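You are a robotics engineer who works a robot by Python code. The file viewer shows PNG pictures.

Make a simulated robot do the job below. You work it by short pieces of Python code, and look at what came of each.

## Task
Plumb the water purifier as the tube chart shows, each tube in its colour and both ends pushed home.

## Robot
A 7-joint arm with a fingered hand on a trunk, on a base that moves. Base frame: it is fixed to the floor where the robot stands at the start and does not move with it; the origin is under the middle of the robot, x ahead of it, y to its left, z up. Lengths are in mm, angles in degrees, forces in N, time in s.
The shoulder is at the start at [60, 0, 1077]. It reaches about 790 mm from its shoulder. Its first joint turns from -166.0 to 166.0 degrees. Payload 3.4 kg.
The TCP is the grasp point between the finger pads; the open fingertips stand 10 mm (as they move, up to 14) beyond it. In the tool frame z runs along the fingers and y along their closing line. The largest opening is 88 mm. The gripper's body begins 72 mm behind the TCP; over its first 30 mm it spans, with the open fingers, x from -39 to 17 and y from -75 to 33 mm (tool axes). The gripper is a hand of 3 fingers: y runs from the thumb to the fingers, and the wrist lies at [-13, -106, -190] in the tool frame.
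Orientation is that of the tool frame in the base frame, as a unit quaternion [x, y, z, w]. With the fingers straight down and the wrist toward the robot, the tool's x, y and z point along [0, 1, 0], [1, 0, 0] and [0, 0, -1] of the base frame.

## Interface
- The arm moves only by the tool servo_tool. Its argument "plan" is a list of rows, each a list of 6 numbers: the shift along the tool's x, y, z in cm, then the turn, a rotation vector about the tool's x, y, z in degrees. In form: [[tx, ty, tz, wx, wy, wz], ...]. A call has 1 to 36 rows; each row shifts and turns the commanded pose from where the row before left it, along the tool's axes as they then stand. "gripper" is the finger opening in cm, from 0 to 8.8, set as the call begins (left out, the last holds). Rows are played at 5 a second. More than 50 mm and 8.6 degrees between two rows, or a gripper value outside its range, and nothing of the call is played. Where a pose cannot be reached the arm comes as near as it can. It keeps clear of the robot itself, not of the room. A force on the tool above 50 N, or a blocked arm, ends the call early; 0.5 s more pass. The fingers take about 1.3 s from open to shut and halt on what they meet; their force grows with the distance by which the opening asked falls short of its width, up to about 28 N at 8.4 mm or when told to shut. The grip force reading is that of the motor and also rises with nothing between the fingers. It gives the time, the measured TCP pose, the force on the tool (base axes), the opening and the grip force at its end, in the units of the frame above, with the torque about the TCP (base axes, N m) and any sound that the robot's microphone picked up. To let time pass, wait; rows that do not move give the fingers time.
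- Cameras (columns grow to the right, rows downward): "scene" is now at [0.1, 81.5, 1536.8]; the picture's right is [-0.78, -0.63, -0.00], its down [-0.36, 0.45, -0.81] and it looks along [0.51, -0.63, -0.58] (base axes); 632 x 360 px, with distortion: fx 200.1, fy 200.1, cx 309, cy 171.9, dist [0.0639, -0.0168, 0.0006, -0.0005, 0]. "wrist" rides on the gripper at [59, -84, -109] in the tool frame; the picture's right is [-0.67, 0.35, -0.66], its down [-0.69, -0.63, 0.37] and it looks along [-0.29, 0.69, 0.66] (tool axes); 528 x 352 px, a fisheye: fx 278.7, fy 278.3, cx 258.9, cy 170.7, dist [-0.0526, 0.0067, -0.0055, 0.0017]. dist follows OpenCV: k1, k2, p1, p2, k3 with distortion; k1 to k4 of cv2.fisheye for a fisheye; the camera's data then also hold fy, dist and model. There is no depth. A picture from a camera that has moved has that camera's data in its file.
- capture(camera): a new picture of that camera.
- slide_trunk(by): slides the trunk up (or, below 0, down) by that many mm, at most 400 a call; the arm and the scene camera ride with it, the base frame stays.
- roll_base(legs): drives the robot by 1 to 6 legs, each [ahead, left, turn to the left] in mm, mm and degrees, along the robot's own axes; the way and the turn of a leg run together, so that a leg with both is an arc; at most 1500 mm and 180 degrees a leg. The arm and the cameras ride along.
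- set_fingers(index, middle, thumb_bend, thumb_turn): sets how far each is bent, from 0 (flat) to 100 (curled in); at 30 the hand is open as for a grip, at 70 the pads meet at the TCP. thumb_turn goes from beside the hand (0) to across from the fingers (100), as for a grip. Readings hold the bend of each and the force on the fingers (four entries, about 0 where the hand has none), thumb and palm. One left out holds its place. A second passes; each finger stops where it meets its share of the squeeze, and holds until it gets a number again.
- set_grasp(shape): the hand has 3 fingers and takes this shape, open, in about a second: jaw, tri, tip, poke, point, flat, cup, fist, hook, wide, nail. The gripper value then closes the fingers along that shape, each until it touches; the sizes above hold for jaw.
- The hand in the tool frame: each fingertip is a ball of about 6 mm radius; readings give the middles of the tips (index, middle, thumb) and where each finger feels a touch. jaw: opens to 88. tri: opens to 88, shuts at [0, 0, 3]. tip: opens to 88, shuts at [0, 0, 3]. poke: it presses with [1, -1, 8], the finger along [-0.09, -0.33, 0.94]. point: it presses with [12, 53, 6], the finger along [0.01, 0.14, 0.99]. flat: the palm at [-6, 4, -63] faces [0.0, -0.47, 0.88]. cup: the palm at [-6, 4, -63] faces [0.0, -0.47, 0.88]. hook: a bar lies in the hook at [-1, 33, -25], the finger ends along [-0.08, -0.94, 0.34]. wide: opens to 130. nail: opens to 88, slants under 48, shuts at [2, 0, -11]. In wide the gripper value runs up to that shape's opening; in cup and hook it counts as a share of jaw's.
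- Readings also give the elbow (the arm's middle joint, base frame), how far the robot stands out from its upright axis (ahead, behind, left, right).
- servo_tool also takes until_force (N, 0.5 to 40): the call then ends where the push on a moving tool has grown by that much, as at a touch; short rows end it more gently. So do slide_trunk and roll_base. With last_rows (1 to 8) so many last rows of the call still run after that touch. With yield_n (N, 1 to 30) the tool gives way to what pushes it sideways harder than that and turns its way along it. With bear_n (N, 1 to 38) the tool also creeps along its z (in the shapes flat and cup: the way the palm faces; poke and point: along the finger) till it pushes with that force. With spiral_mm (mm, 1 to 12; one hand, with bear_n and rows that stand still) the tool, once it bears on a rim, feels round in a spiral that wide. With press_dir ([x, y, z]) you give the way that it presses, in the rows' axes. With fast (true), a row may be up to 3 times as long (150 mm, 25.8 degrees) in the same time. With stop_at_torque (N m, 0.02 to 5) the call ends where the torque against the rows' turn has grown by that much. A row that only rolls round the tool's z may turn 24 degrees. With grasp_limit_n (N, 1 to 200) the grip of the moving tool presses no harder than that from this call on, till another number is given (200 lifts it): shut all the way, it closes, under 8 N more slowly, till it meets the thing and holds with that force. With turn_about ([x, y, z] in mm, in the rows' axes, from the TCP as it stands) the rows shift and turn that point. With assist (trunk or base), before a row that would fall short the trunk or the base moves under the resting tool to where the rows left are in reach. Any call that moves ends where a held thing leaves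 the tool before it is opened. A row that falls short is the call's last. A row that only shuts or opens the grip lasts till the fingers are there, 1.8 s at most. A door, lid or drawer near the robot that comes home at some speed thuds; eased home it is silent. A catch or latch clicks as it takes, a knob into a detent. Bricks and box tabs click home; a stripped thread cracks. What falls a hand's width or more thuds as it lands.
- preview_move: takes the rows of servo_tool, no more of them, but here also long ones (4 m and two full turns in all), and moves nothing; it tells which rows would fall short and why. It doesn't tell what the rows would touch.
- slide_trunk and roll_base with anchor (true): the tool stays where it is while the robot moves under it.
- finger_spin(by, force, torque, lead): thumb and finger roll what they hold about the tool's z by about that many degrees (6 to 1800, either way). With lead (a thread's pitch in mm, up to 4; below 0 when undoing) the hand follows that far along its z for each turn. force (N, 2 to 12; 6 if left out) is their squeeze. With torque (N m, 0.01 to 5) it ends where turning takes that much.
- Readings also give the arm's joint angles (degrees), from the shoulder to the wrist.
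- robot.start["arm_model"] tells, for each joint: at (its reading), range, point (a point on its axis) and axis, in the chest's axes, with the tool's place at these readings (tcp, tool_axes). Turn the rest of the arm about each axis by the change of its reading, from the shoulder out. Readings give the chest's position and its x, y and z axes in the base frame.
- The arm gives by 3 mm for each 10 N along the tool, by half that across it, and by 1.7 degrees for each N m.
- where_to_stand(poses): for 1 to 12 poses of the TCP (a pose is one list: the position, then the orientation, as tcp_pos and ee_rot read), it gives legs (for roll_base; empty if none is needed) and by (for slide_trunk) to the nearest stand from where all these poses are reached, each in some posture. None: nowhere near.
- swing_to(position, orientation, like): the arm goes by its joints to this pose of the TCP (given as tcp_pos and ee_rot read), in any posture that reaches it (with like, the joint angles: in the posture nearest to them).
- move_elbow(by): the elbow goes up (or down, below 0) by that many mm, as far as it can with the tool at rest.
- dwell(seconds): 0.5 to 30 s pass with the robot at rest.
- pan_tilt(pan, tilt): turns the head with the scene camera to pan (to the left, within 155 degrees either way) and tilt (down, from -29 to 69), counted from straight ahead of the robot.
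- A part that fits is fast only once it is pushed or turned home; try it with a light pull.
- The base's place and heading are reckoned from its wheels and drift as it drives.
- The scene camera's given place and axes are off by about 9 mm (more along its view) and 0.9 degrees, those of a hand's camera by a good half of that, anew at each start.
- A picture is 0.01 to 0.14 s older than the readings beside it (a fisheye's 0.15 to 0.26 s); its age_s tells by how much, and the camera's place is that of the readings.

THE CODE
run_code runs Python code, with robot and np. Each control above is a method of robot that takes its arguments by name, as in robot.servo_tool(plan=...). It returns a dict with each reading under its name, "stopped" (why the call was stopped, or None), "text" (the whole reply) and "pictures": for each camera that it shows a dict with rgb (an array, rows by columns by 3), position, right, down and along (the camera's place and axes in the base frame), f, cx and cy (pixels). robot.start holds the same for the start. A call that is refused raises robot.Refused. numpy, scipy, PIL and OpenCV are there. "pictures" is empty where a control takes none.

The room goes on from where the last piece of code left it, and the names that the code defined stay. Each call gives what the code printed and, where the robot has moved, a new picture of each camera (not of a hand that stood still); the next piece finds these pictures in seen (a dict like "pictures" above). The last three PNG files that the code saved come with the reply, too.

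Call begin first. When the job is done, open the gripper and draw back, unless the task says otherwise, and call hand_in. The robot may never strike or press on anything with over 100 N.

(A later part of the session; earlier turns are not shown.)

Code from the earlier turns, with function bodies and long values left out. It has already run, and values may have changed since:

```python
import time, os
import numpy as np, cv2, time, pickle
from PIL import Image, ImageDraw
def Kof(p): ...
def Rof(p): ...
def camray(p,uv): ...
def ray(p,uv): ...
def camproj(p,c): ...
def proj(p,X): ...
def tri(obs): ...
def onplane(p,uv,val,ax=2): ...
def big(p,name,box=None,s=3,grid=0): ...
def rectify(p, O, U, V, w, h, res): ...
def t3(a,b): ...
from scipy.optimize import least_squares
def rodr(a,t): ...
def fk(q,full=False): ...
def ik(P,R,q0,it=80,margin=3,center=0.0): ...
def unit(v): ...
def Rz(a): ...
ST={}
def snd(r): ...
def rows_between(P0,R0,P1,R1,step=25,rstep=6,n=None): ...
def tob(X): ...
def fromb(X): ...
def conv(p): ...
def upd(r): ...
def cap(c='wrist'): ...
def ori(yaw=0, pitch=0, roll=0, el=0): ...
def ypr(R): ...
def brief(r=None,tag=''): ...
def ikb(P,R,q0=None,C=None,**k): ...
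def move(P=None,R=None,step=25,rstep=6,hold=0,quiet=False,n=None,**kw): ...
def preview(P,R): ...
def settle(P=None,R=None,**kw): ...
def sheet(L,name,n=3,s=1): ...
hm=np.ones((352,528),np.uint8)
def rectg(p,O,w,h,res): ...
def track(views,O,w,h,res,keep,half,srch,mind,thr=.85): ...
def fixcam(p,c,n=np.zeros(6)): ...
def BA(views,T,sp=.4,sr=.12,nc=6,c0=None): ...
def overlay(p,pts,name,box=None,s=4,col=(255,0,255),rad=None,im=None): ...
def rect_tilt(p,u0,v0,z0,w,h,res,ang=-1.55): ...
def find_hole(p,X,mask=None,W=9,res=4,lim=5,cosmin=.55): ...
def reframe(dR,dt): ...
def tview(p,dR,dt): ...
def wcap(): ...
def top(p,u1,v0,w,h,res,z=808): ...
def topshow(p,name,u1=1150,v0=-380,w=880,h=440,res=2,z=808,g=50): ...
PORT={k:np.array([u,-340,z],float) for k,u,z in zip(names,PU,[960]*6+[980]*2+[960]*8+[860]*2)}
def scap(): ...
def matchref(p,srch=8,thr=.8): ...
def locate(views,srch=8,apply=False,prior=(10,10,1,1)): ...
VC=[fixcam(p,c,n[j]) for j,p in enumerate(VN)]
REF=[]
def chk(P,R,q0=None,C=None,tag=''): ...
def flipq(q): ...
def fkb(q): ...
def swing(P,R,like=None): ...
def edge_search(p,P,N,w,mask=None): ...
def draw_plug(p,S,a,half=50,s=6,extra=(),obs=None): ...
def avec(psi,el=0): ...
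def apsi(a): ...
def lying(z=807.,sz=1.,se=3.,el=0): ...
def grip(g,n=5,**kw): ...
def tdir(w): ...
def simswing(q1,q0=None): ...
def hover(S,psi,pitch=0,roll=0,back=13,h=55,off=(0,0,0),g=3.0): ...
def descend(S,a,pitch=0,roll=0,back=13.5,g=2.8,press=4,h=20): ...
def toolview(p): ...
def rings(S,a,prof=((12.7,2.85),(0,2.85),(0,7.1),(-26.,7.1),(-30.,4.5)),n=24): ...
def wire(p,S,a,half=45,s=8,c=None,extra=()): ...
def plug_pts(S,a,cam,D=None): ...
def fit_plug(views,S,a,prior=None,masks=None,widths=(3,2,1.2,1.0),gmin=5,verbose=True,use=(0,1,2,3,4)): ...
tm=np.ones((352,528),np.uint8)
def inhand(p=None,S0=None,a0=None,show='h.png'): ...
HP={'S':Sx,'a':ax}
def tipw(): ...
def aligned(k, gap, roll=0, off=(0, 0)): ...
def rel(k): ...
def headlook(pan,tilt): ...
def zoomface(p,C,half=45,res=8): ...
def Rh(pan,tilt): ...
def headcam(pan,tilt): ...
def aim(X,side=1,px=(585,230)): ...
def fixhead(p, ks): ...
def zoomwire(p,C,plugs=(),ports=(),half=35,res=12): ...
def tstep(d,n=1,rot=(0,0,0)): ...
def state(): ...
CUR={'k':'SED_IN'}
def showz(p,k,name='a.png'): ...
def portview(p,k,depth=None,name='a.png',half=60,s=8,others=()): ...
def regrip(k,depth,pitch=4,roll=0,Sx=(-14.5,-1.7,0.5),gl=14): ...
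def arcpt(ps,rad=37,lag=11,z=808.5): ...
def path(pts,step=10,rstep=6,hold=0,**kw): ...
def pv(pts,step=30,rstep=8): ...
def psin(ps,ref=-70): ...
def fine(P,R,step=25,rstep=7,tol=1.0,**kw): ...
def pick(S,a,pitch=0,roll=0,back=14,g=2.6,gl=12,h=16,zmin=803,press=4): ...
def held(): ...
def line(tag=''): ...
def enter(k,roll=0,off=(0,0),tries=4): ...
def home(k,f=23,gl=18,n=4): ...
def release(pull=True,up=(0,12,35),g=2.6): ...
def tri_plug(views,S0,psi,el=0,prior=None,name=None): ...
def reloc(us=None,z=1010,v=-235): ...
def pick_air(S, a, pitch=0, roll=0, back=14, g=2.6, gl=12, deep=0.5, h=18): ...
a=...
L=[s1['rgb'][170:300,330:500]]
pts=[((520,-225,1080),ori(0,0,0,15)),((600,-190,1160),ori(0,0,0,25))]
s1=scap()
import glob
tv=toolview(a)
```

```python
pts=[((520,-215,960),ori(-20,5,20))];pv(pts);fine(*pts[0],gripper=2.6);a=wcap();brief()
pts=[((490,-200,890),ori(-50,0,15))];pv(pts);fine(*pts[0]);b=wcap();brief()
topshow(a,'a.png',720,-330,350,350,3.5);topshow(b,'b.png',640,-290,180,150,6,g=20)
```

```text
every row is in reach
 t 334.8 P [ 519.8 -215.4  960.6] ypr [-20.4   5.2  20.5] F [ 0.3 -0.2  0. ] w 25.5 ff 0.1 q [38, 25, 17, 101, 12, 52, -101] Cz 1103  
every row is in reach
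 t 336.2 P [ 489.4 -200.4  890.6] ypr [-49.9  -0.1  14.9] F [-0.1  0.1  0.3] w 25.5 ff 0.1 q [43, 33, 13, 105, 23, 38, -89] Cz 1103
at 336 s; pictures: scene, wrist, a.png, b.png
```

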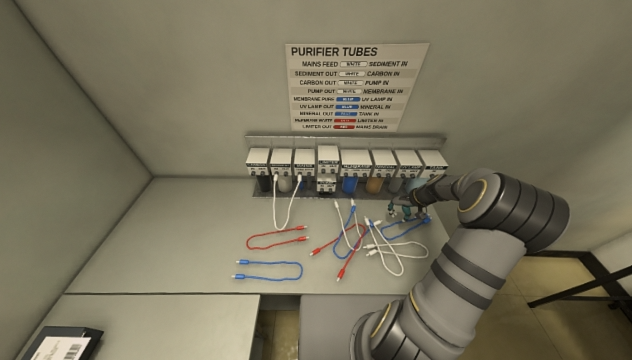

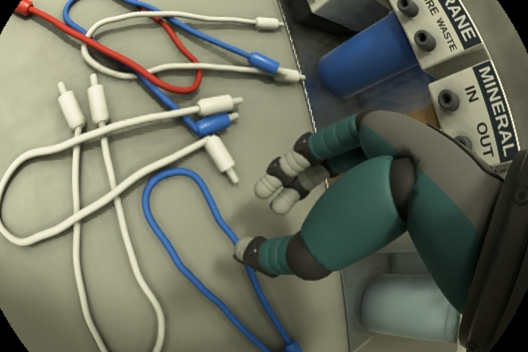

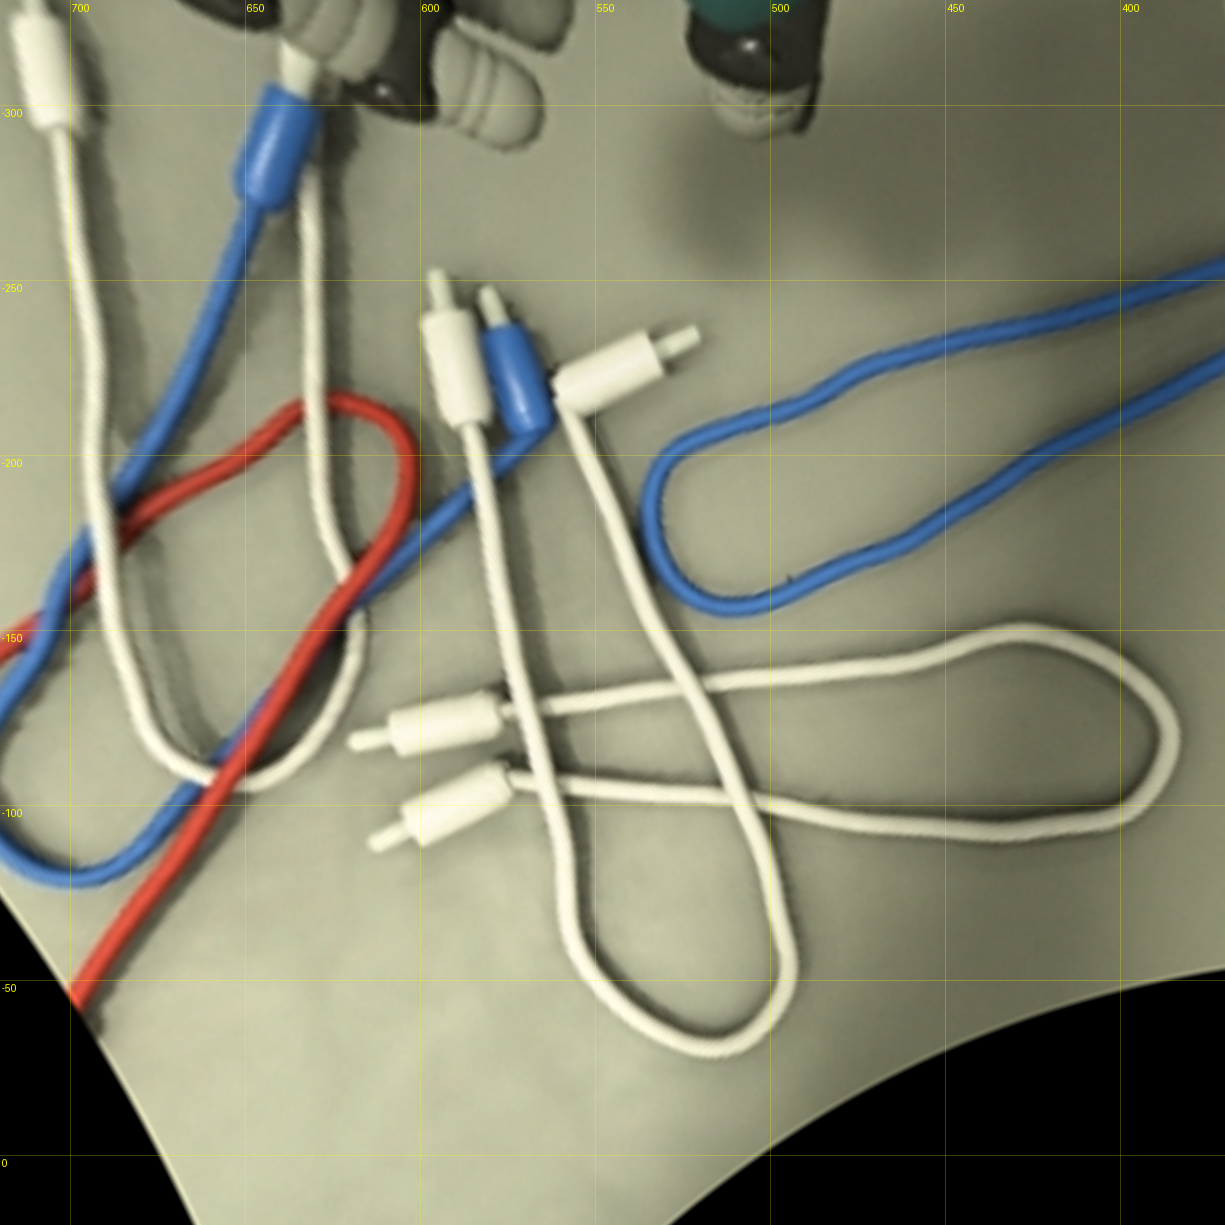

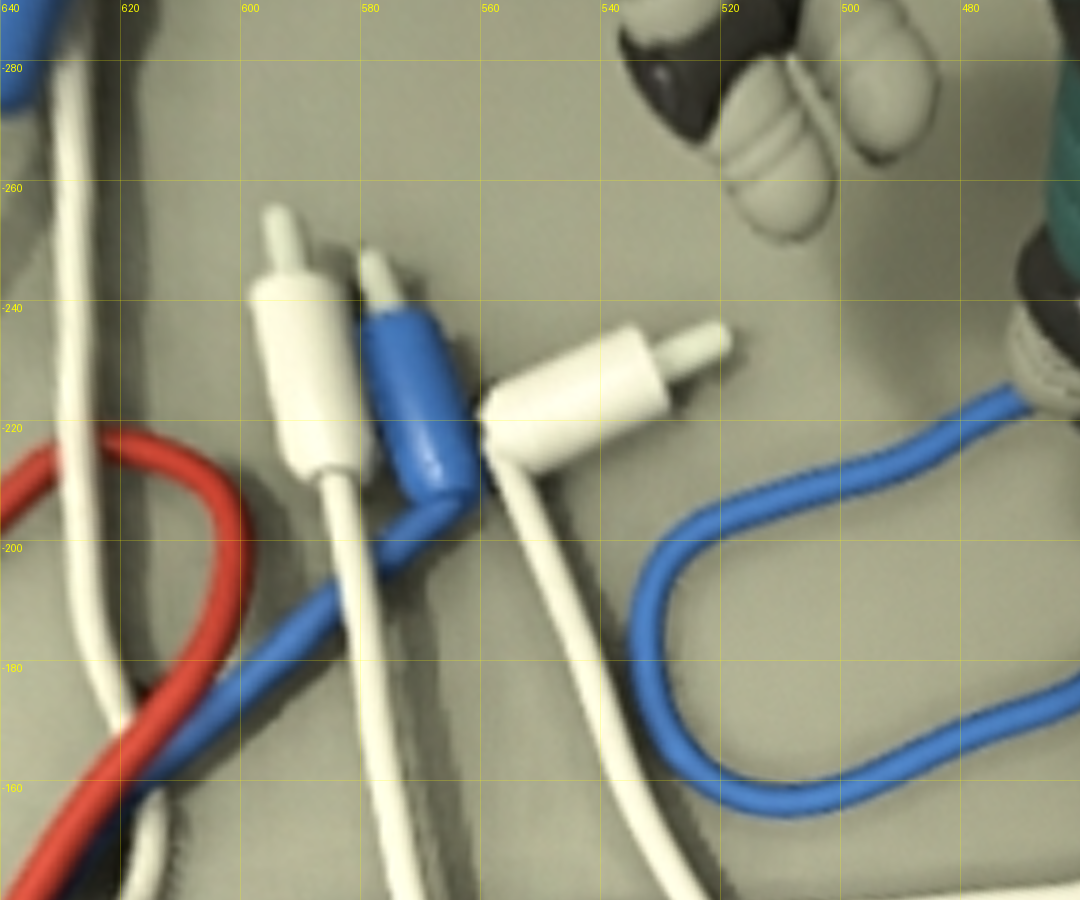

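```python
TV=toolview(a);GRID=[];GU=[];GD=[];GM=[]
for zc in np.arange(-5,6.1,.75):
    for pt_ in np.arange(-24,33,2.):
        for sx in np.arange(-19,-6,1.):
            a_=np.array([-np.cos(np.radians(pt_)),0,np.sin(np.radians(pt_))]);S_=np.array([0,-1.8,zc])-a_*sx
            P,N,K=plug_pts(S_,a_,TV['position']);m=(K==0)|(K==4);u=proj(TV,P[m]);d=proj(TV,P[m]+N[m])-u
            GRID.append((zc,pt_,sx));GU.append(u);GD.append(d/np.linalg.norm(d,axis=1)[:,None]);GM.append(tm[u[:,1].round().astype(int),u[:,0].round().astype(int)]>0)
GRID=np.array(GRID);GU=np.array(GU);GD=np.array(GD);GM=np.array(GM)
def inhand(p=None,show='h.png',wide=1.0):
    p=toolview(p or ST['wrist']);tips=np.array(ST['r']['fingertips'])
    yc=((tips[0,1]+tips[1,1])/2+tips[2,1])/2
    im=cv2.GaussianBlur(p['rgb'].astype(np.float32),(0,0),.8);gx=cv2.Sobel(im,-1,1,0)/8;gy=cv2.Sobel(im,-1,0,1)/8
    U=(GU+(proj(p,np.array([0,yc,2.]))-proj(p,np.array([0,-1.8,2.])))).astype(np.float32)
    sm=lambda g:cv2.remap(g,U[...,0],U[...,1],cv2.INTER_LINEAR)
    g=np.linalg.norm(sm(gx)*GD[...,:1]+sm(gy)*GD[...,1:],axis=-1)/1.7;g=np.sqrt(np.minimum(g,20))
    sc=(g*GM)[:,:20].sum(1)/GM[:,:20].sum(1)+.5*(g*GM)[:,20:].sum(1)/6
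    S0,a0=HP['S'],HP['a'];p0=np.degrees(np.arcsin(a0[2]));z0=(S0-a0*(S0[0]/a0[0]))[2]
    sc-=(.02*((GRID[:,0]-z0)/1.5)**2+.02*((GRID[:,1]-p0)/4)**2+.02*((GRID[:,2]-S0[0])/1.5)**2)/wide
    zc,pt_,sx=GRID[sc.argmax()];a1=np.array([-np.cos(np.radians(pt_)),0,np.sin(np.radians(pt_))]);S1=np.array([0,yc,zc])-a1*sx
    def prior(S,a):
        C=S-a*(S[0]/a[0]);return [(C[1]-yc)/.5,(C[2]-zc)/1.5,np.degrees(a[1])/1.5,np.degrees(a[2]-a1[2])/5,(S[0]-S1[0])/1.5]
    S,a=fit_plug([p],S1,a1,prior=prior,masks=[tm],widths=(1.0,.8),use=(0,4),gmin=3,verbose=False)
    print('inhand S',S.round(1),'zc %.1f yaw %.1f pitch %.1f'%((S-a*(S[0]/a[0]))[2],np.degrees(np.arcsin(a[1])),np.degrees(np.arcsin(a[2]))),'grid',GRID[sc.argmax()],'sc %.2f'%sc.max(),'w',ST['r']['gripper_width'],'touch z',[t and t[2] for t in (ST['r'].get('touch') or [])])
    HP['S'],HP['a']=S,a
    ST['hw']=wire(p,S,a,half=40,s=6,c=(258,218))
    if show:Image.fromarray(ST['hw']).save(show)
    return S,a
Sa,aa=fit_plug([b],(532,-229,807),avec(-67),prior=lying(sz=.3,se=2),masks=[hm],use=(0,1,2,3))
L=[]
if pick(Sa,aa,g=2.2,gl=14):
    path([(ST['P']+[0,0,25],None)],step=10);wcap();inhand(show=None);L.append(ST['hw'])
    path([((545,-205,920),ori(-40))],step=20,hold=1);wcap();inhand(show=None);L.append(ST['hw']);s1=scap()
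    sheet(L,'h.png',n=2);big(s1,'a.png',(250,130,480,300),s=5)
```

```text
fit S [ 531.18 -229.51  806.96] a [-0.912, -0.41, 0.017] psi,el [-65.8   1. ] n [[20, 10, 6, 3, 0]] rms 0.64
down t 340.9 P [ 544.6 -225.6  810. ] ypr [-65.4  -0.5  -0.1] F [ 0.1 -1.1  4.6] w 20.6 ff 0.1 q [64, 52, 38, 114, 45, 6, -109] Cz 1103  
    [0.0, 0.1, 0.1, 0.0, 4.7, 0.0] [None, None, [3.4, -20.6, 10.1]]
   plug in tool [-13.9  -2.1   2.9] [-1.   -0.01 -0.03]
shut t 342.2 P [ 544.5 -225.5  810. ] ypr [-65.4  -0.5  -0.1] F [-0.5  0.3  3.6] w 7.0 ff 14.2 q [64, 52, 38, 114, 45, 6, -109] Cz 1103  
    [[7.5, 10.4, 3.0], [-7.5, 11.3, 3.3], [-0.6, -11.9, 3.0]] [7.5, 6.8, 0.0, 0.1, 17.5, 0.1] [[7.4, 6.6, 3.1], [-8.3, 7.2, 3.2], [-0.3, -8.7, 5.1]]
path err 1.5 t 343.3 P [ 544.7 -225.7  833.5] ypr [-65.4  -0.4  -0.2] F [ 0.4 -0.7 -0.8] w 6.9 ff 14.4 q [63, 46, 38, 116, 45, 9, -106] Cz 1103  
inhand S [-13.3  -0.4   2. ] zc 2.7 yaw 0.4 pitch -3.2 grid [  3.25   0.   -14.  ] sc 6.16 w 6.9 touch z [3.6, 3.2, 3.3]
path err 2.5 t 344.9 P [ 545.7 -204.2  922.3] ypr [-40.1   0.3   0.2] F [ 0.3 -0.2 -0.2] w 6.9 ff 13.7 q [61, 31, 33, 112, 32, 40, -105] Cz 1103  
inhand S [-11.8  -0.6   1.5] zc 2.5 yaw 0.2 pitch -5.1 grid [  3.25  -6.   -13.  ] sc 6.20 w 6.9 touch z [3.1, 2.7, 2.8]
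at 345 s; pictures: scene, wrist, h.png, a.png
```

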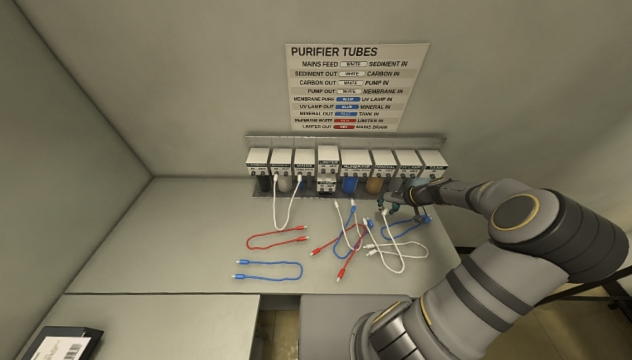

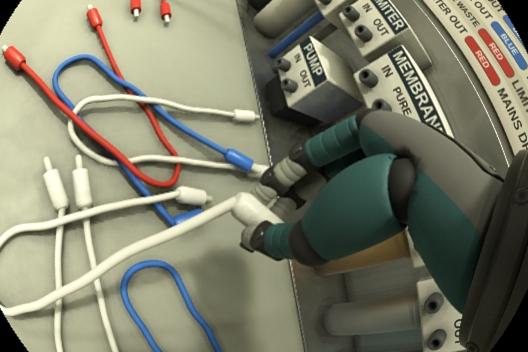

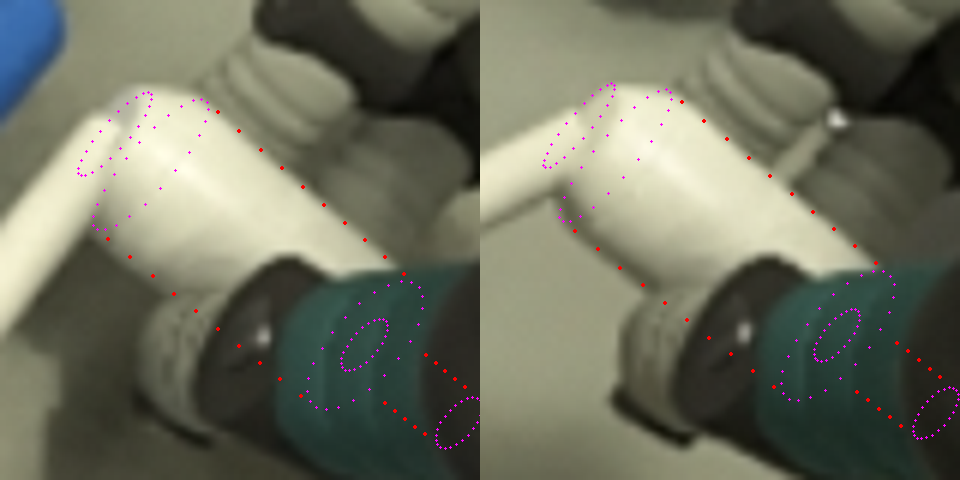

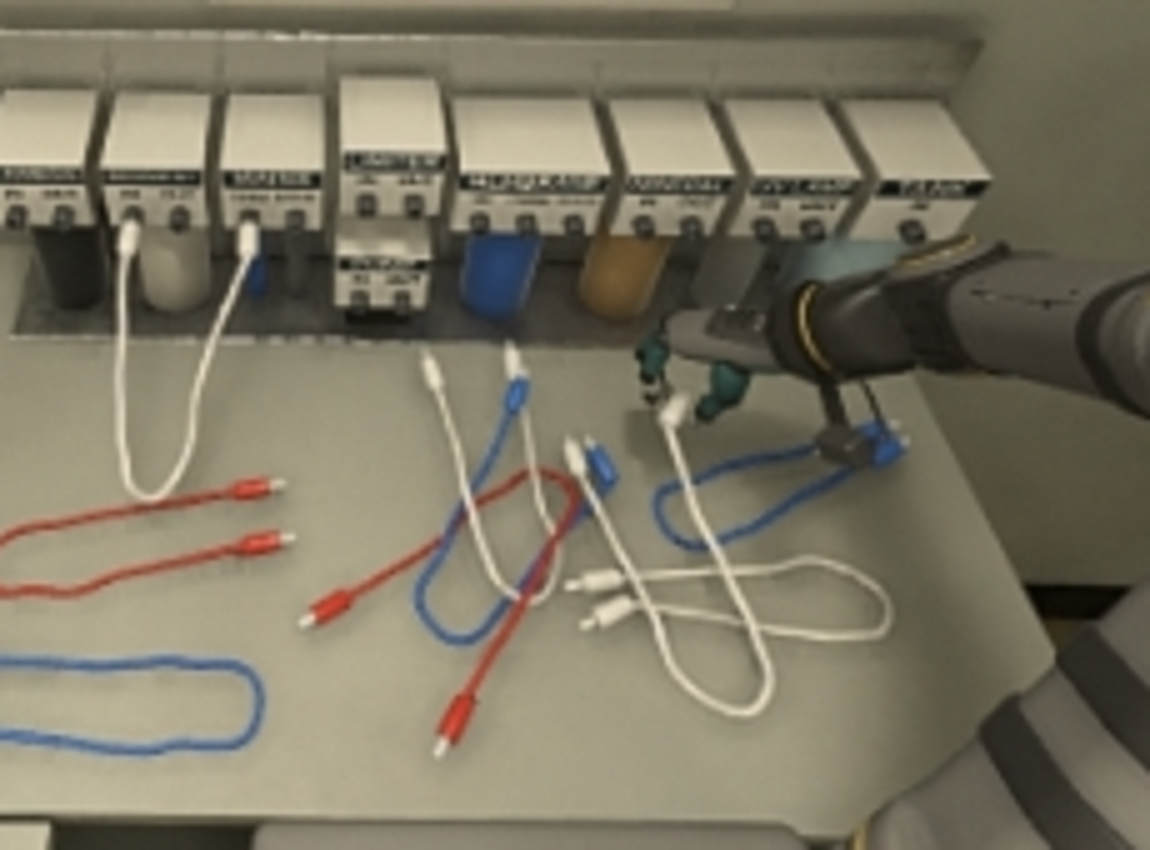

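```python
L=[];M=[]
for P,a_ in [((560,-170,1030),(-15,0,0)),((590,-160,1130),(0,0,0))]:
    path([(P,ori(*a_))],step=25,hold=1);wcap();inhand(show=None);L.append(ST['hw']);M.append(scap()['rgb'][130:300,250:480])
    if not held() or abs(HP['a'][2])>.17:break
sheet(L,'h.png',n=2);sheet(M,'a.png',n=2,s=4)
```

```text
path err 2.1 t 346.9 P [ 559.4 -169.1 1028.2] ypr [-15.1  -0.1  -0.1] F [ 0.3 -1.2  0.3] w 6.8 ff 14.4 q [65, 19, 38, 104, 26, 70, -112] Cz 1103  
inhand S [-11.6  -0.8   1.1] zc 2.2 yaw 0.2 pitch -5.6 grid [  2.5  -8.  -12. ] sc 6.22 w 6.8 touch z [2.4, 3.1, 3.0]
path err 2.6 t 349.0 P [ 590.1 -162.3 1131.2] ypr [-0.2  0.2  0.1] F [-1.5 -0.4  0.6] w 6.8 ff 14.0 q [62, 13, 41, 92, 26, 91, -112] Cz 1103  
inhand S [-11.4  -0.7   1.2] zc 2.3 yaw 0.1 pitch -5.5 grid [  2.5  -8.  -12. ] sc 6.52 w 6.8 touch z [2.4, 2.9, 3.1]
at 350 s; pictures: scene, wrist, h.png, a.png
```

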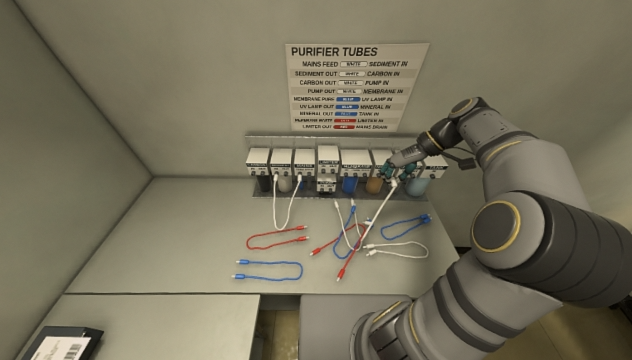

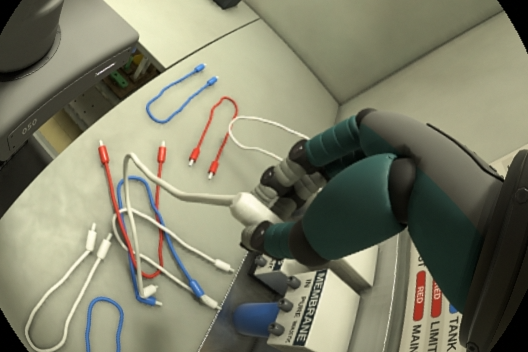

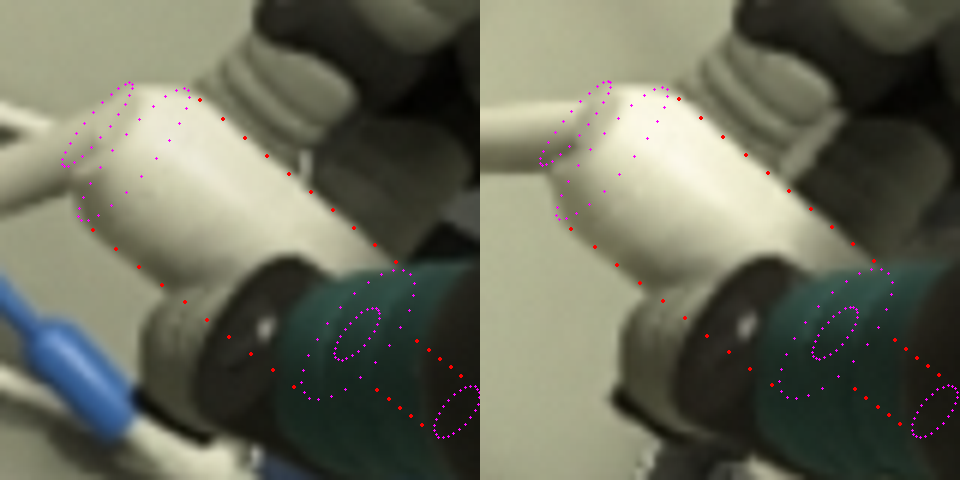

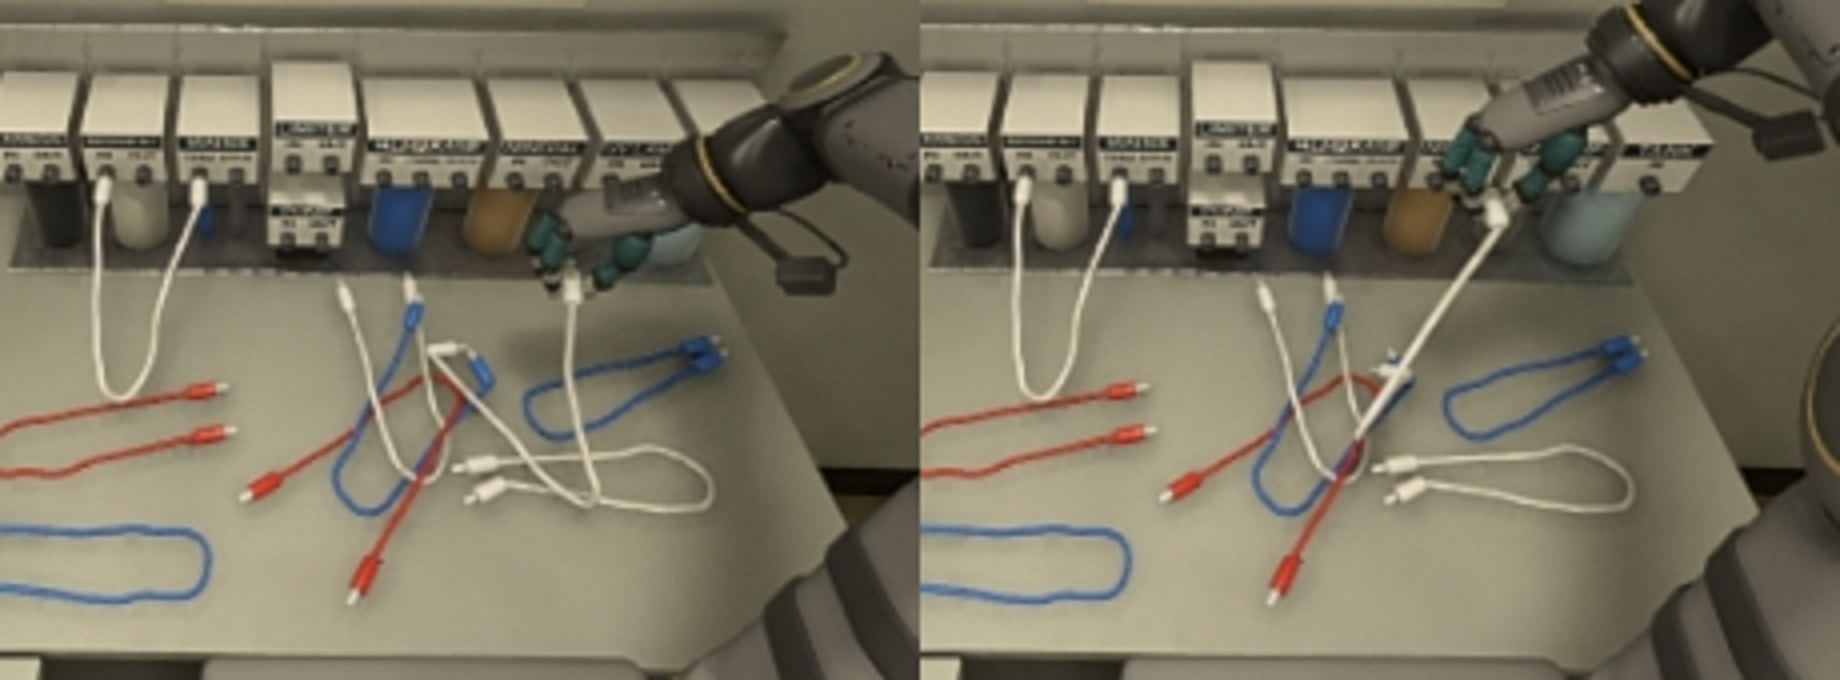

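```python
pts=[((620,-150,1180),ori(0,0,0)),((760,-100,1185),ori(0,0,-5))]
pv(pts);path(pts,step=25)
r=upd(robot.roll_base(legs=[[0,92,0]]));brief();wcap();inhand(show=None);L=[ST['hw']];M=[scap()['rgb'][130:300,200:430]]
pts=[((1000,-95,1185),ori(0,0,-10)),((1090,-130,1170),ori(0,0,-15))]
if held() and pv(pts):
    path(pts,step=22,hold=2);wcap();inhand(show=None);L.append(ST['hw']);M.append(scap()['rgb'][130:300,200:430])
sheet(L,'h.png',n=2);sheet(M,'a.png',n=2,s=4)
```

```text
every row is in reach
path err 3.0 t 355.8 P [ 758.2  -97.6 1185.5] ypr [ 0.1 -0.4 -5.3] F [0.1 0.7 0.2] w 7.1 ff 14.2 q [57, -17, 43, 108, 52, 96, -104] Cz 1103  
 t 357.3 P [ 853.2  -95.1 1186.8] ypr [ 0.1 -0.4 -5.3] F [ 0.1 -0.3 -0.2] w 7.2 ff 13.8 q [57, -17, 43, 108, 52, 96, -104] Cz 1103  
inhand S [-12.7  -0.9   1.1] zc 2.5 yaw 0.4 pitch -6.1 grid [  3.25  -6.   -13.  ] sc 6.28 w 7.2 touch z [2.7, 3.3, 3.1]
every row is in reach
path err 1.6 t 361.0 P [1089.3 -130.8 1168.9] ypr [  0.3  -0.2 -15.1] F [-0.1  0.1 -0.4] w 7.0 ff 14.1 q [31, 19, 72, 94, 29, 50, -67] Cz 1103  
inhand S [-15.1  -1.    2. ] zc 2.7 yaw 0.0 pitch -2.4 grid [  2.5   0.  -15. ] sc 5.82 w 7.0 touch z [2.6, 3.1, 3.0]
at 362 s; pictures: scene, wrist, h.png, a.png
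```

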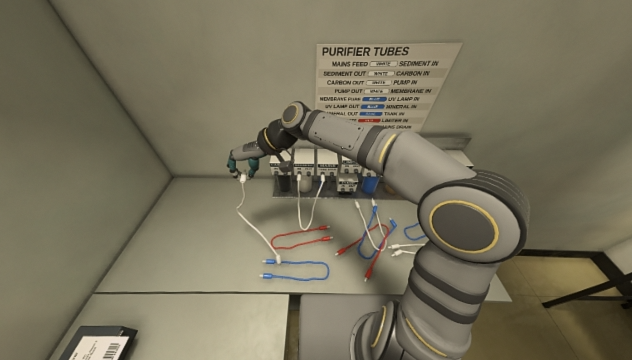

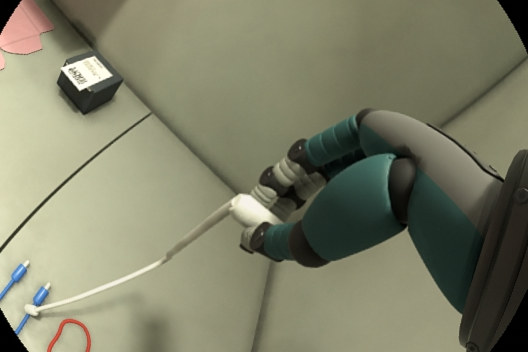

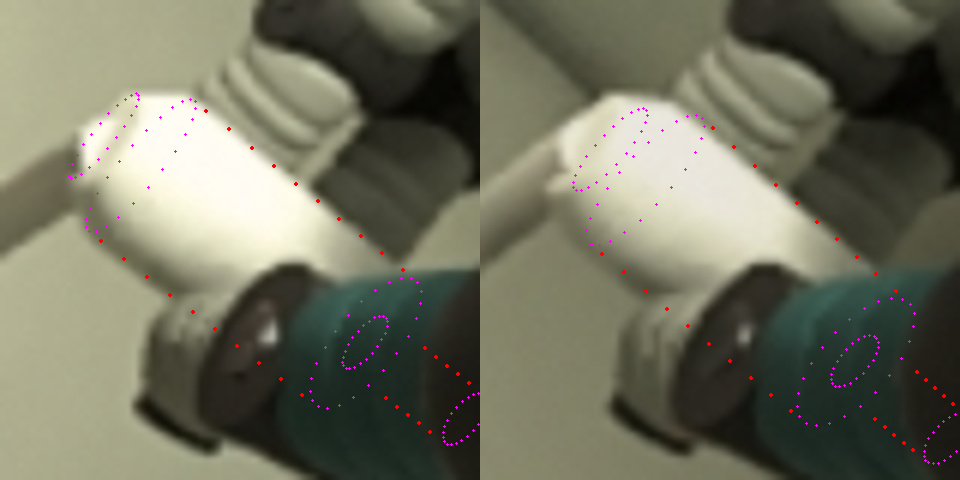

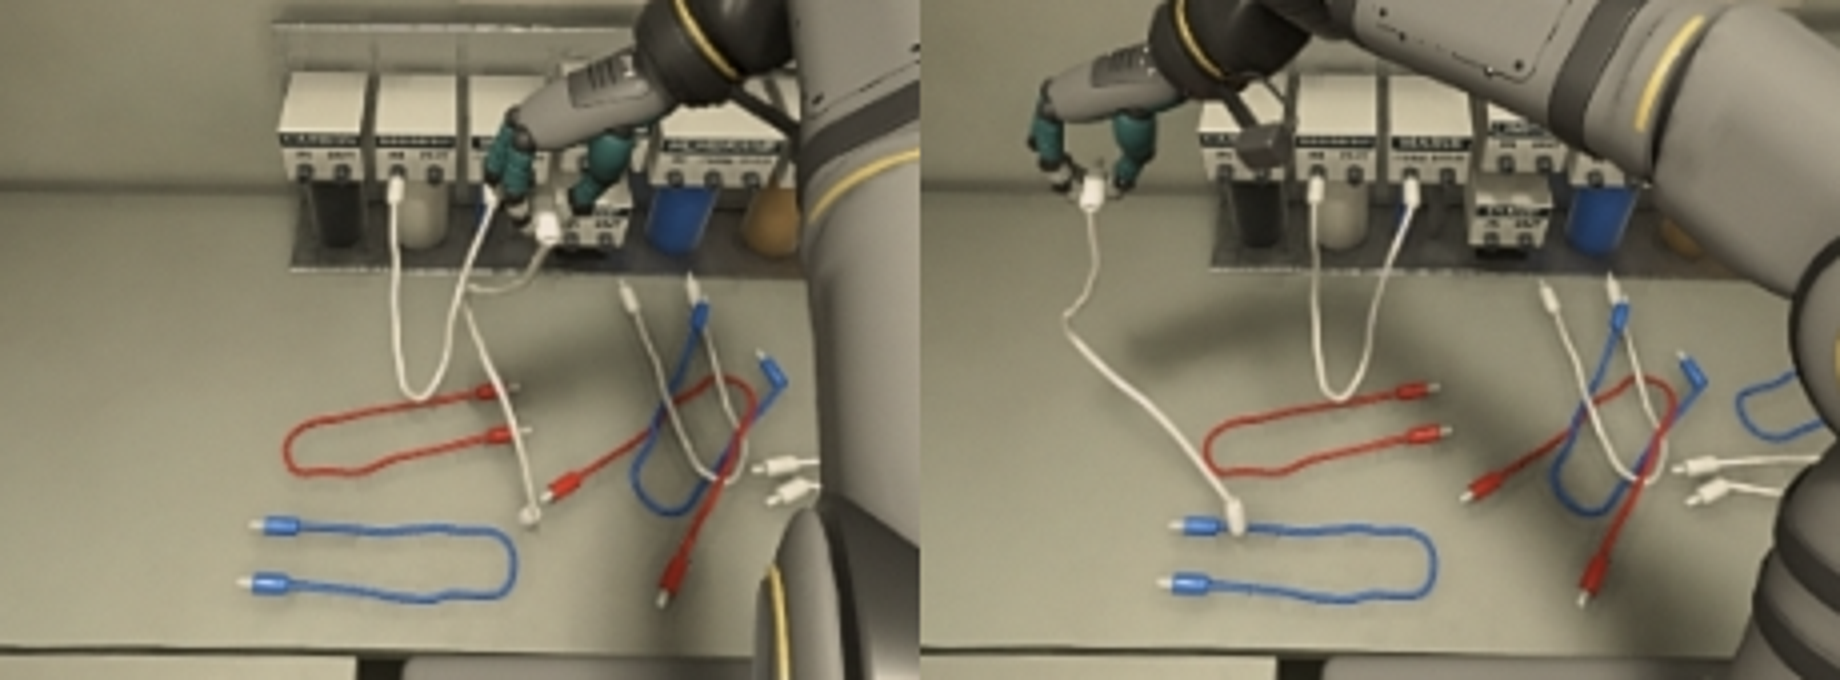

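```python
pts=[((1160,-210,1160),ori(0,5,-22))]
pv(pts);path(pts,step=15,hold=3);a=wcap();s1=scap();M=[s1['rgb'][130:300,170:400]]
sheet(M,'a.png',n=1,s=4)
```

```text
every row is in reach
path err 1.3 t 367.9 P [1159.3 -209.5 1161.1] ypr [ -0.4   5.2 -21.6] F [0.2 0.4 0.6] w 7.0 ff 13.3 q [6, 38, 58, 74, 16, 41, -64] Cz 1103
at 368 s; pictures: scene, wrist, a.png
```

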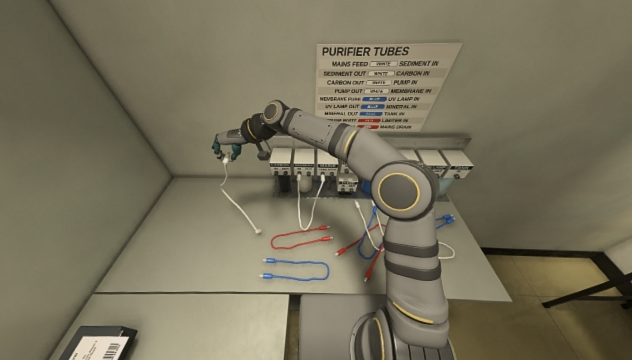

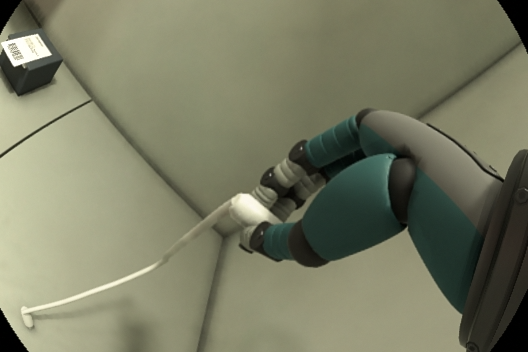

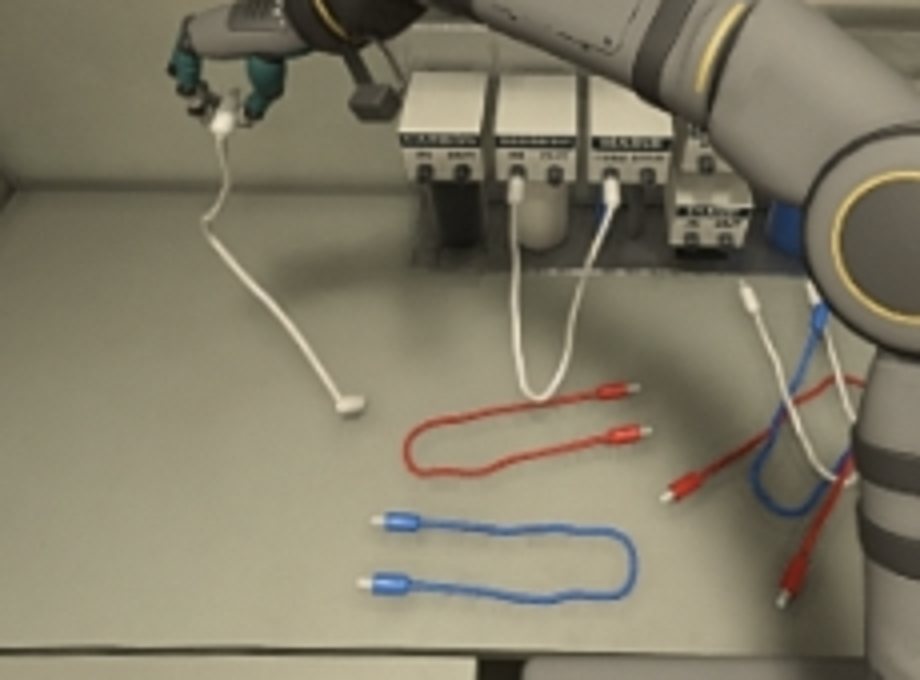

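```python
CUR['k']='CARB_IN';P,R=aligned('CARB_IN',25)
pts=[((1160,-215,1085),ori(0,3,-20)),((1100,-260,1010),ori(0,0,-10)),(P,R)]
pv(pts);path(pts,step=16,hold=2);state();a=wcap();inhand();s1=scap()
def portoff(p,ks):
    L=[]
    for k in ks:
        h=find_hole(p,PORT[k],mask=hm2,cosmin=.38)
        if h:L.append(h[1]-PORT[k]);print('hole',k,L[-1].round(1))
    return np.mean(L,0) if L else None
hm2=np.ones((352,528),np.uint8);cv2.fillPoly(hm2,[np.array([(232,195),(280,146),(308,128),(352,102),(528,142),(528,352),(455,352),(460,313),(408,237),(390,256),(332,268),(310,271),(268,265),(238,255)])],0)
portoff(a,['CARB_IN','CARB_OUT','SED_OUT']);portview(a,'CARB_IN',None,half=90,s=5,others=['CARB_OUT']);big(s1,'b.png',(170,130,400,300),s=4)
```

```text
every row is in reach
path err 1.5 t 374.1 P [1060.5 -287.8  961.5] ypr [ 0.1 -2.4  0. ] F [-0.8  1.1 -0.1] w 7.0 ff 14.3 q [-3, 60, 39, 56, 2, 57, -68] Cz 1102  
 t 374.1 P [1060.5 -287.8  961.5] ypr [ 0.1 -2.4  0. ] F [-0.8  1.1 -0.1] w 7.0 ff 14.3 q [-3, 60, 39, 56, 2, 57, -68] Cz 1102  
   tip [ 0.2 24.3 -1.3] T [-0.01  0.01 -0.02] tips [[6.4, 9.7, 2.7], [-7.0, 10.4, 3.1], [-0.2, -12.1, 3.5]] ff [7.9, 6.5, 0.0, 0.1, 14.5, 0.0] touch [[6.8, 5.9, 2.8], [-7.2, 6.9, 2.7], [0.7, -9.4, 3.4]]
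inhand S [-13.5  -0.9   2.3] zc 2.9 yaw -0.2 pitch -2.7 grid [  2.5   0.  -15. ] sc 5.89 w 7.0 touch z [2.8, 2.7, 3.4]
hole CARB_OUT [-0.4  0.  -4.1]
at 374 s; pictures: scene, wrist, h.png, a.png, b.png
```

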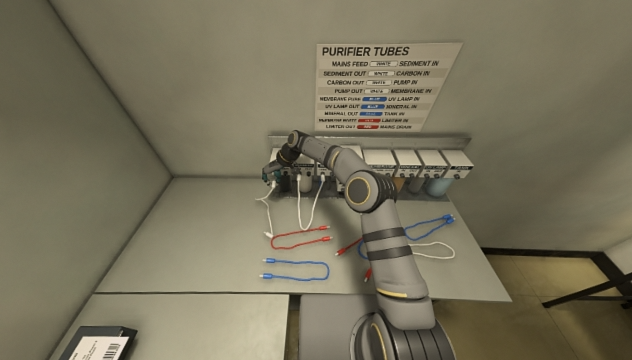

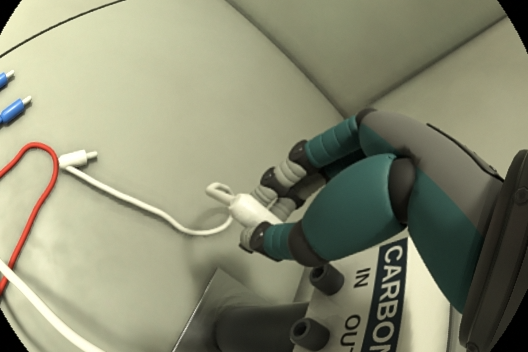

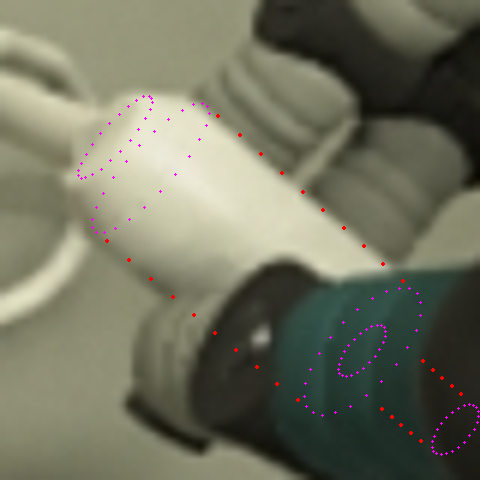

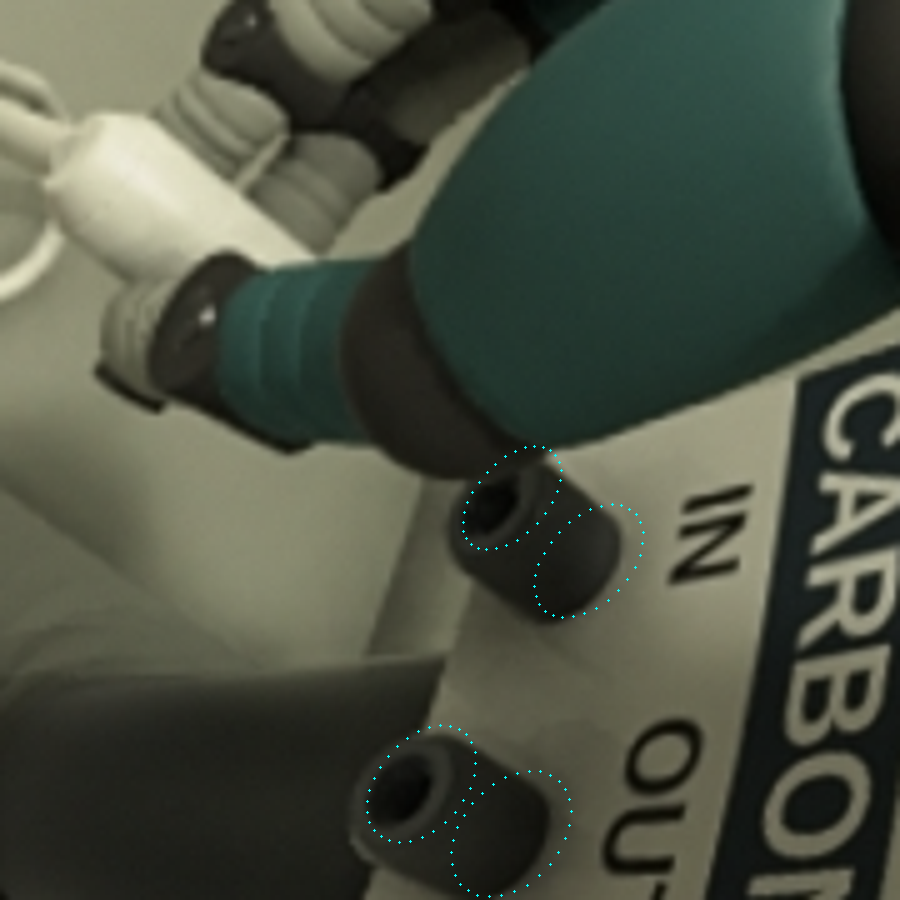

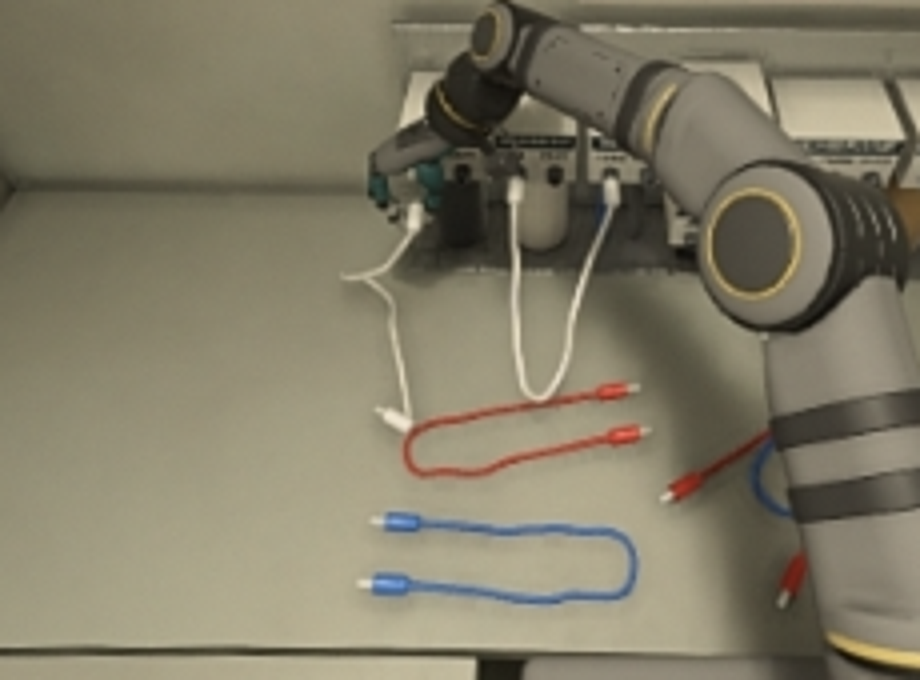

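```python
_matchref=matchref
def matchref(p,srch=8,thr=.78):
    out=[];q=dict(p)
    for y,t,res in REF:
        d=p['position']-y
        if abs(d[1])/np.linalg.norm(d)<.45:continue
        u=proj(p,y)
        if not(8<u[0]<520 and 8<u[1]<344) or not hm2[int(u[1]),int(u[0])]:continue
        s=int(srch*res);hw=(12+s)/res;n=(25+2*s+.01)/res
        g=cv2.cvtColor(rectify(p,y+[hw,0,hw],(-1,0,0),(0,0,-1),n,n,res),cv2.COLOR_RGB2GRAY)
        M=cv2.matchTemplate(g,t,cv2.TM_CCOEFF_NORMED);_,mx,_,(px,py)=cv2.minMaxLoc(M)
        if mx<thr or px in(0,2*s) or py in(0,2*s):continue
        dx=.5*(M[py,px-1]-M[py,px+1])/(M[py,px-1]-2*mx+M[py,px+1]);dy=.5*(M[py-1,px]-M[py+1,px])/(M[py-1,px]-2*mx+M[py+1,px])
        out.append((y,proj(p,y+np.array([-(px+dx-s)/res,0,-(py+dy-s)/res]))))
    return out
T_=locate([a],7,prior=(4,3,.2,.3))
a2=tview(a,*T_);portview(a2,'CARB_IN',None,half=90,s=5,others=['CARB_OUT'])
```

```text
locate [6] z [ 0.98 -1.87  0.09 -0.04] sd [2.16 1.35 0.19 0.21] at tcp [ 0.62 -2.09  0.09] med 0.47
at 374 s; pictures: a.png
```

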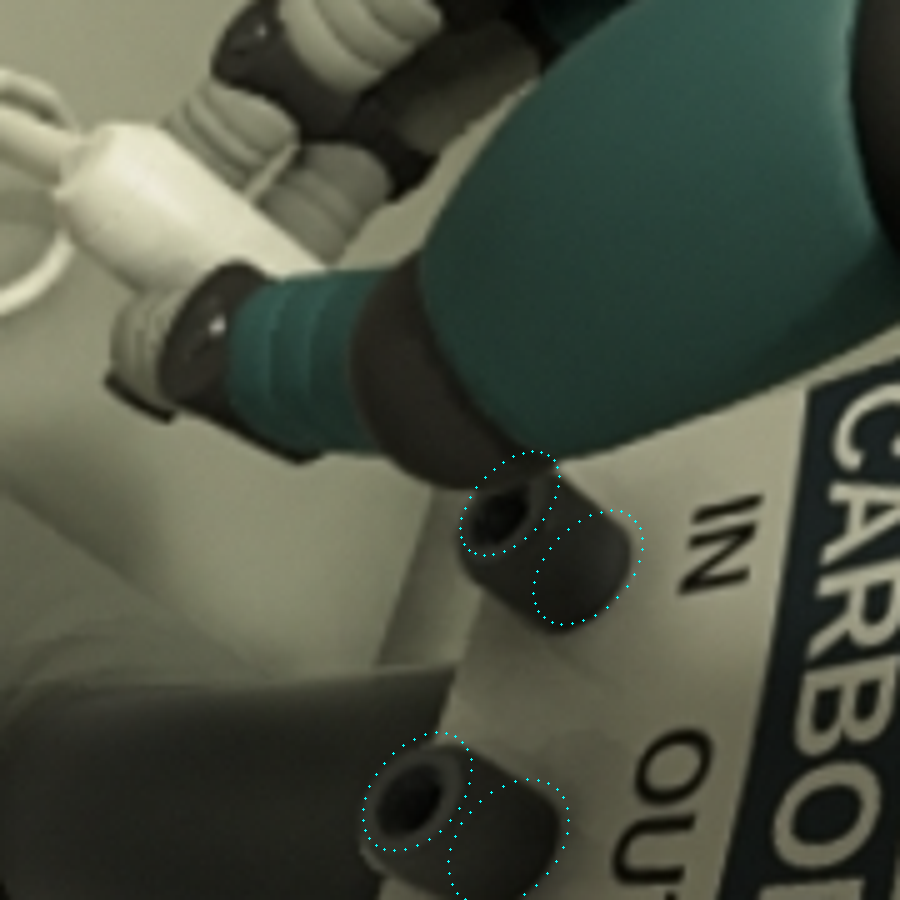

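```python
def mouth(p,k,mask=None,r1=4.5,v0=2.2,lim=5.):
    X0=PORT[k]+[0,v0,0];W=13;res=4;d=p['position']-X0
    if abs(d[1])/np.linalg.norm(d)<.3:return None
    O=X0+[W,0,W];g=rectify(p,O,(-1,0,0),(0,0,-1),2*W,2*W,res).astype(np.float32).mean(2)
    q=dict(p);q['rgb']=(hm2 if mask is None else mask)*255;m=(rectify(q,O,(-1,0,0),(0,0,-1),2*W,2*W,res)>250).astype(np.float32)
    n=int(6.2*res);yy,xx=np.mgrid[-n:n+1,-n:n+1];rr=np.hypot(xx,yy)/res
    ki=((rr<r1-.3)&(rr>1.5)).astype(np.float32);ko=((rr>r1+.3)&(rr<6.0)).astype(np.float32);g=np.log(g+8)
    F=lambda im,k_:cv2.filter2D(im,-1,k_,borderType=cv2.BORDER_CONSTANT)
    ring=F(g,ko)/ko.sum();var=np.sqrt(np.maximum(F(g*g,ko)/ko.sum()-ring**2,0))
    sc=ring-F(g,ki)/ki.sum()-.7*var;sc[F(m,ki+ko)<(ki+ko).sum()*.98]=-9
    Y,X_=np.mgrid[:g.shape[0],:g.shape[1]];sc[np.hypot(X_-W*res,Y-W*res)>lim*res]=-9
    b_,a_=np.unravel_index(sc.argmax(),sc.shape)
    if sc.max()<.05 or (sc[b_-1:b_+2,a_-1:a_+2]==-9).any():return None
    return proj(p,O+np.array([-a_/res,0,-b_/res])),sc.max()
def portfix(p,ks,apply=True):
    obs=[(k,h) for k in ks if (h:=mouth(p,k)) is not None]
    if not obs:print('no mouth');return None
    f=lambda z:np.r_[np.concatenate([(proj(p,PORT[k]+[0,2.2,0]+z)-h[0])/.5 for k,h in obs]),z/[3,3,.45]]
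    z=least_squares(f,np.zeros(3)).x;print('portfix',[(k,round(float(h[1]),2),(onplane(p,h[0],PORT[k][1]+2.2,1)-PORT[k])[[0,2]].round(1).tolist()) for k,h in obs],'->',z.round(1))
    if apply:reframe(np.eye(3),-z*[1,1,0])
    return z
for p,ks in [(VC[0],['UV_IN','UV_OUT','MIN_OUT']),(VC[6],['MIN_IN','LIM_OUT','PUMP_OUT']),(VC[7],['PURE','DRAIN','FEED']),(VC[9],['DRAIN','CARB_OUT']),(VC[10],['SED_OUT'])]:portfix(p,ks,False)
z=portfix(a,['CARB_IN','CARB_OUT'],False)
```

```text
portfix [('UV_IN', 0.6, [-0.5, -0.0]), ('UV_OUT', 0.69, [-0.5, 0.0]), ('MIN_OUT', 0.79, [-0.8, 0.2])] -> [-0.5 -0.3 -0. ]
portfix [('MIN_IN', 0.86, [0.7, 0.3]), ('LIM_OUT', 0.98, [-1.0, -0.2]), ('PUMP_OUT', 0.68, [-0.5, 0.8])] -> [ 0.1 -1.8 -0.1]
portfix [('PURE', 0.65, [0.5, 0.5]), ('DRAIN', 0.58, [-1.0, 1.0]), ('FEED', 0.75, [-1.3, 0.7])] -> [ 0.1 -1.6 -0. ]
portfix [('DRAIN', 0.52, [-0.0, 0.7]), ('CARB_OUT', 0.59, [-2.2, 0.2])] -> [-0.2 -2.1 -0.2]
portfix [('SED_OUT', 0.61, [-1.0, 1.0])] -> [-0.7 -1.7  0.1]
portfix [('CARB_OUT', 0.82, [-1.3, -2.0])] -> [-2.   1.8 -0.1]
at 374 s; pictures: none, as the robot has not moved
```

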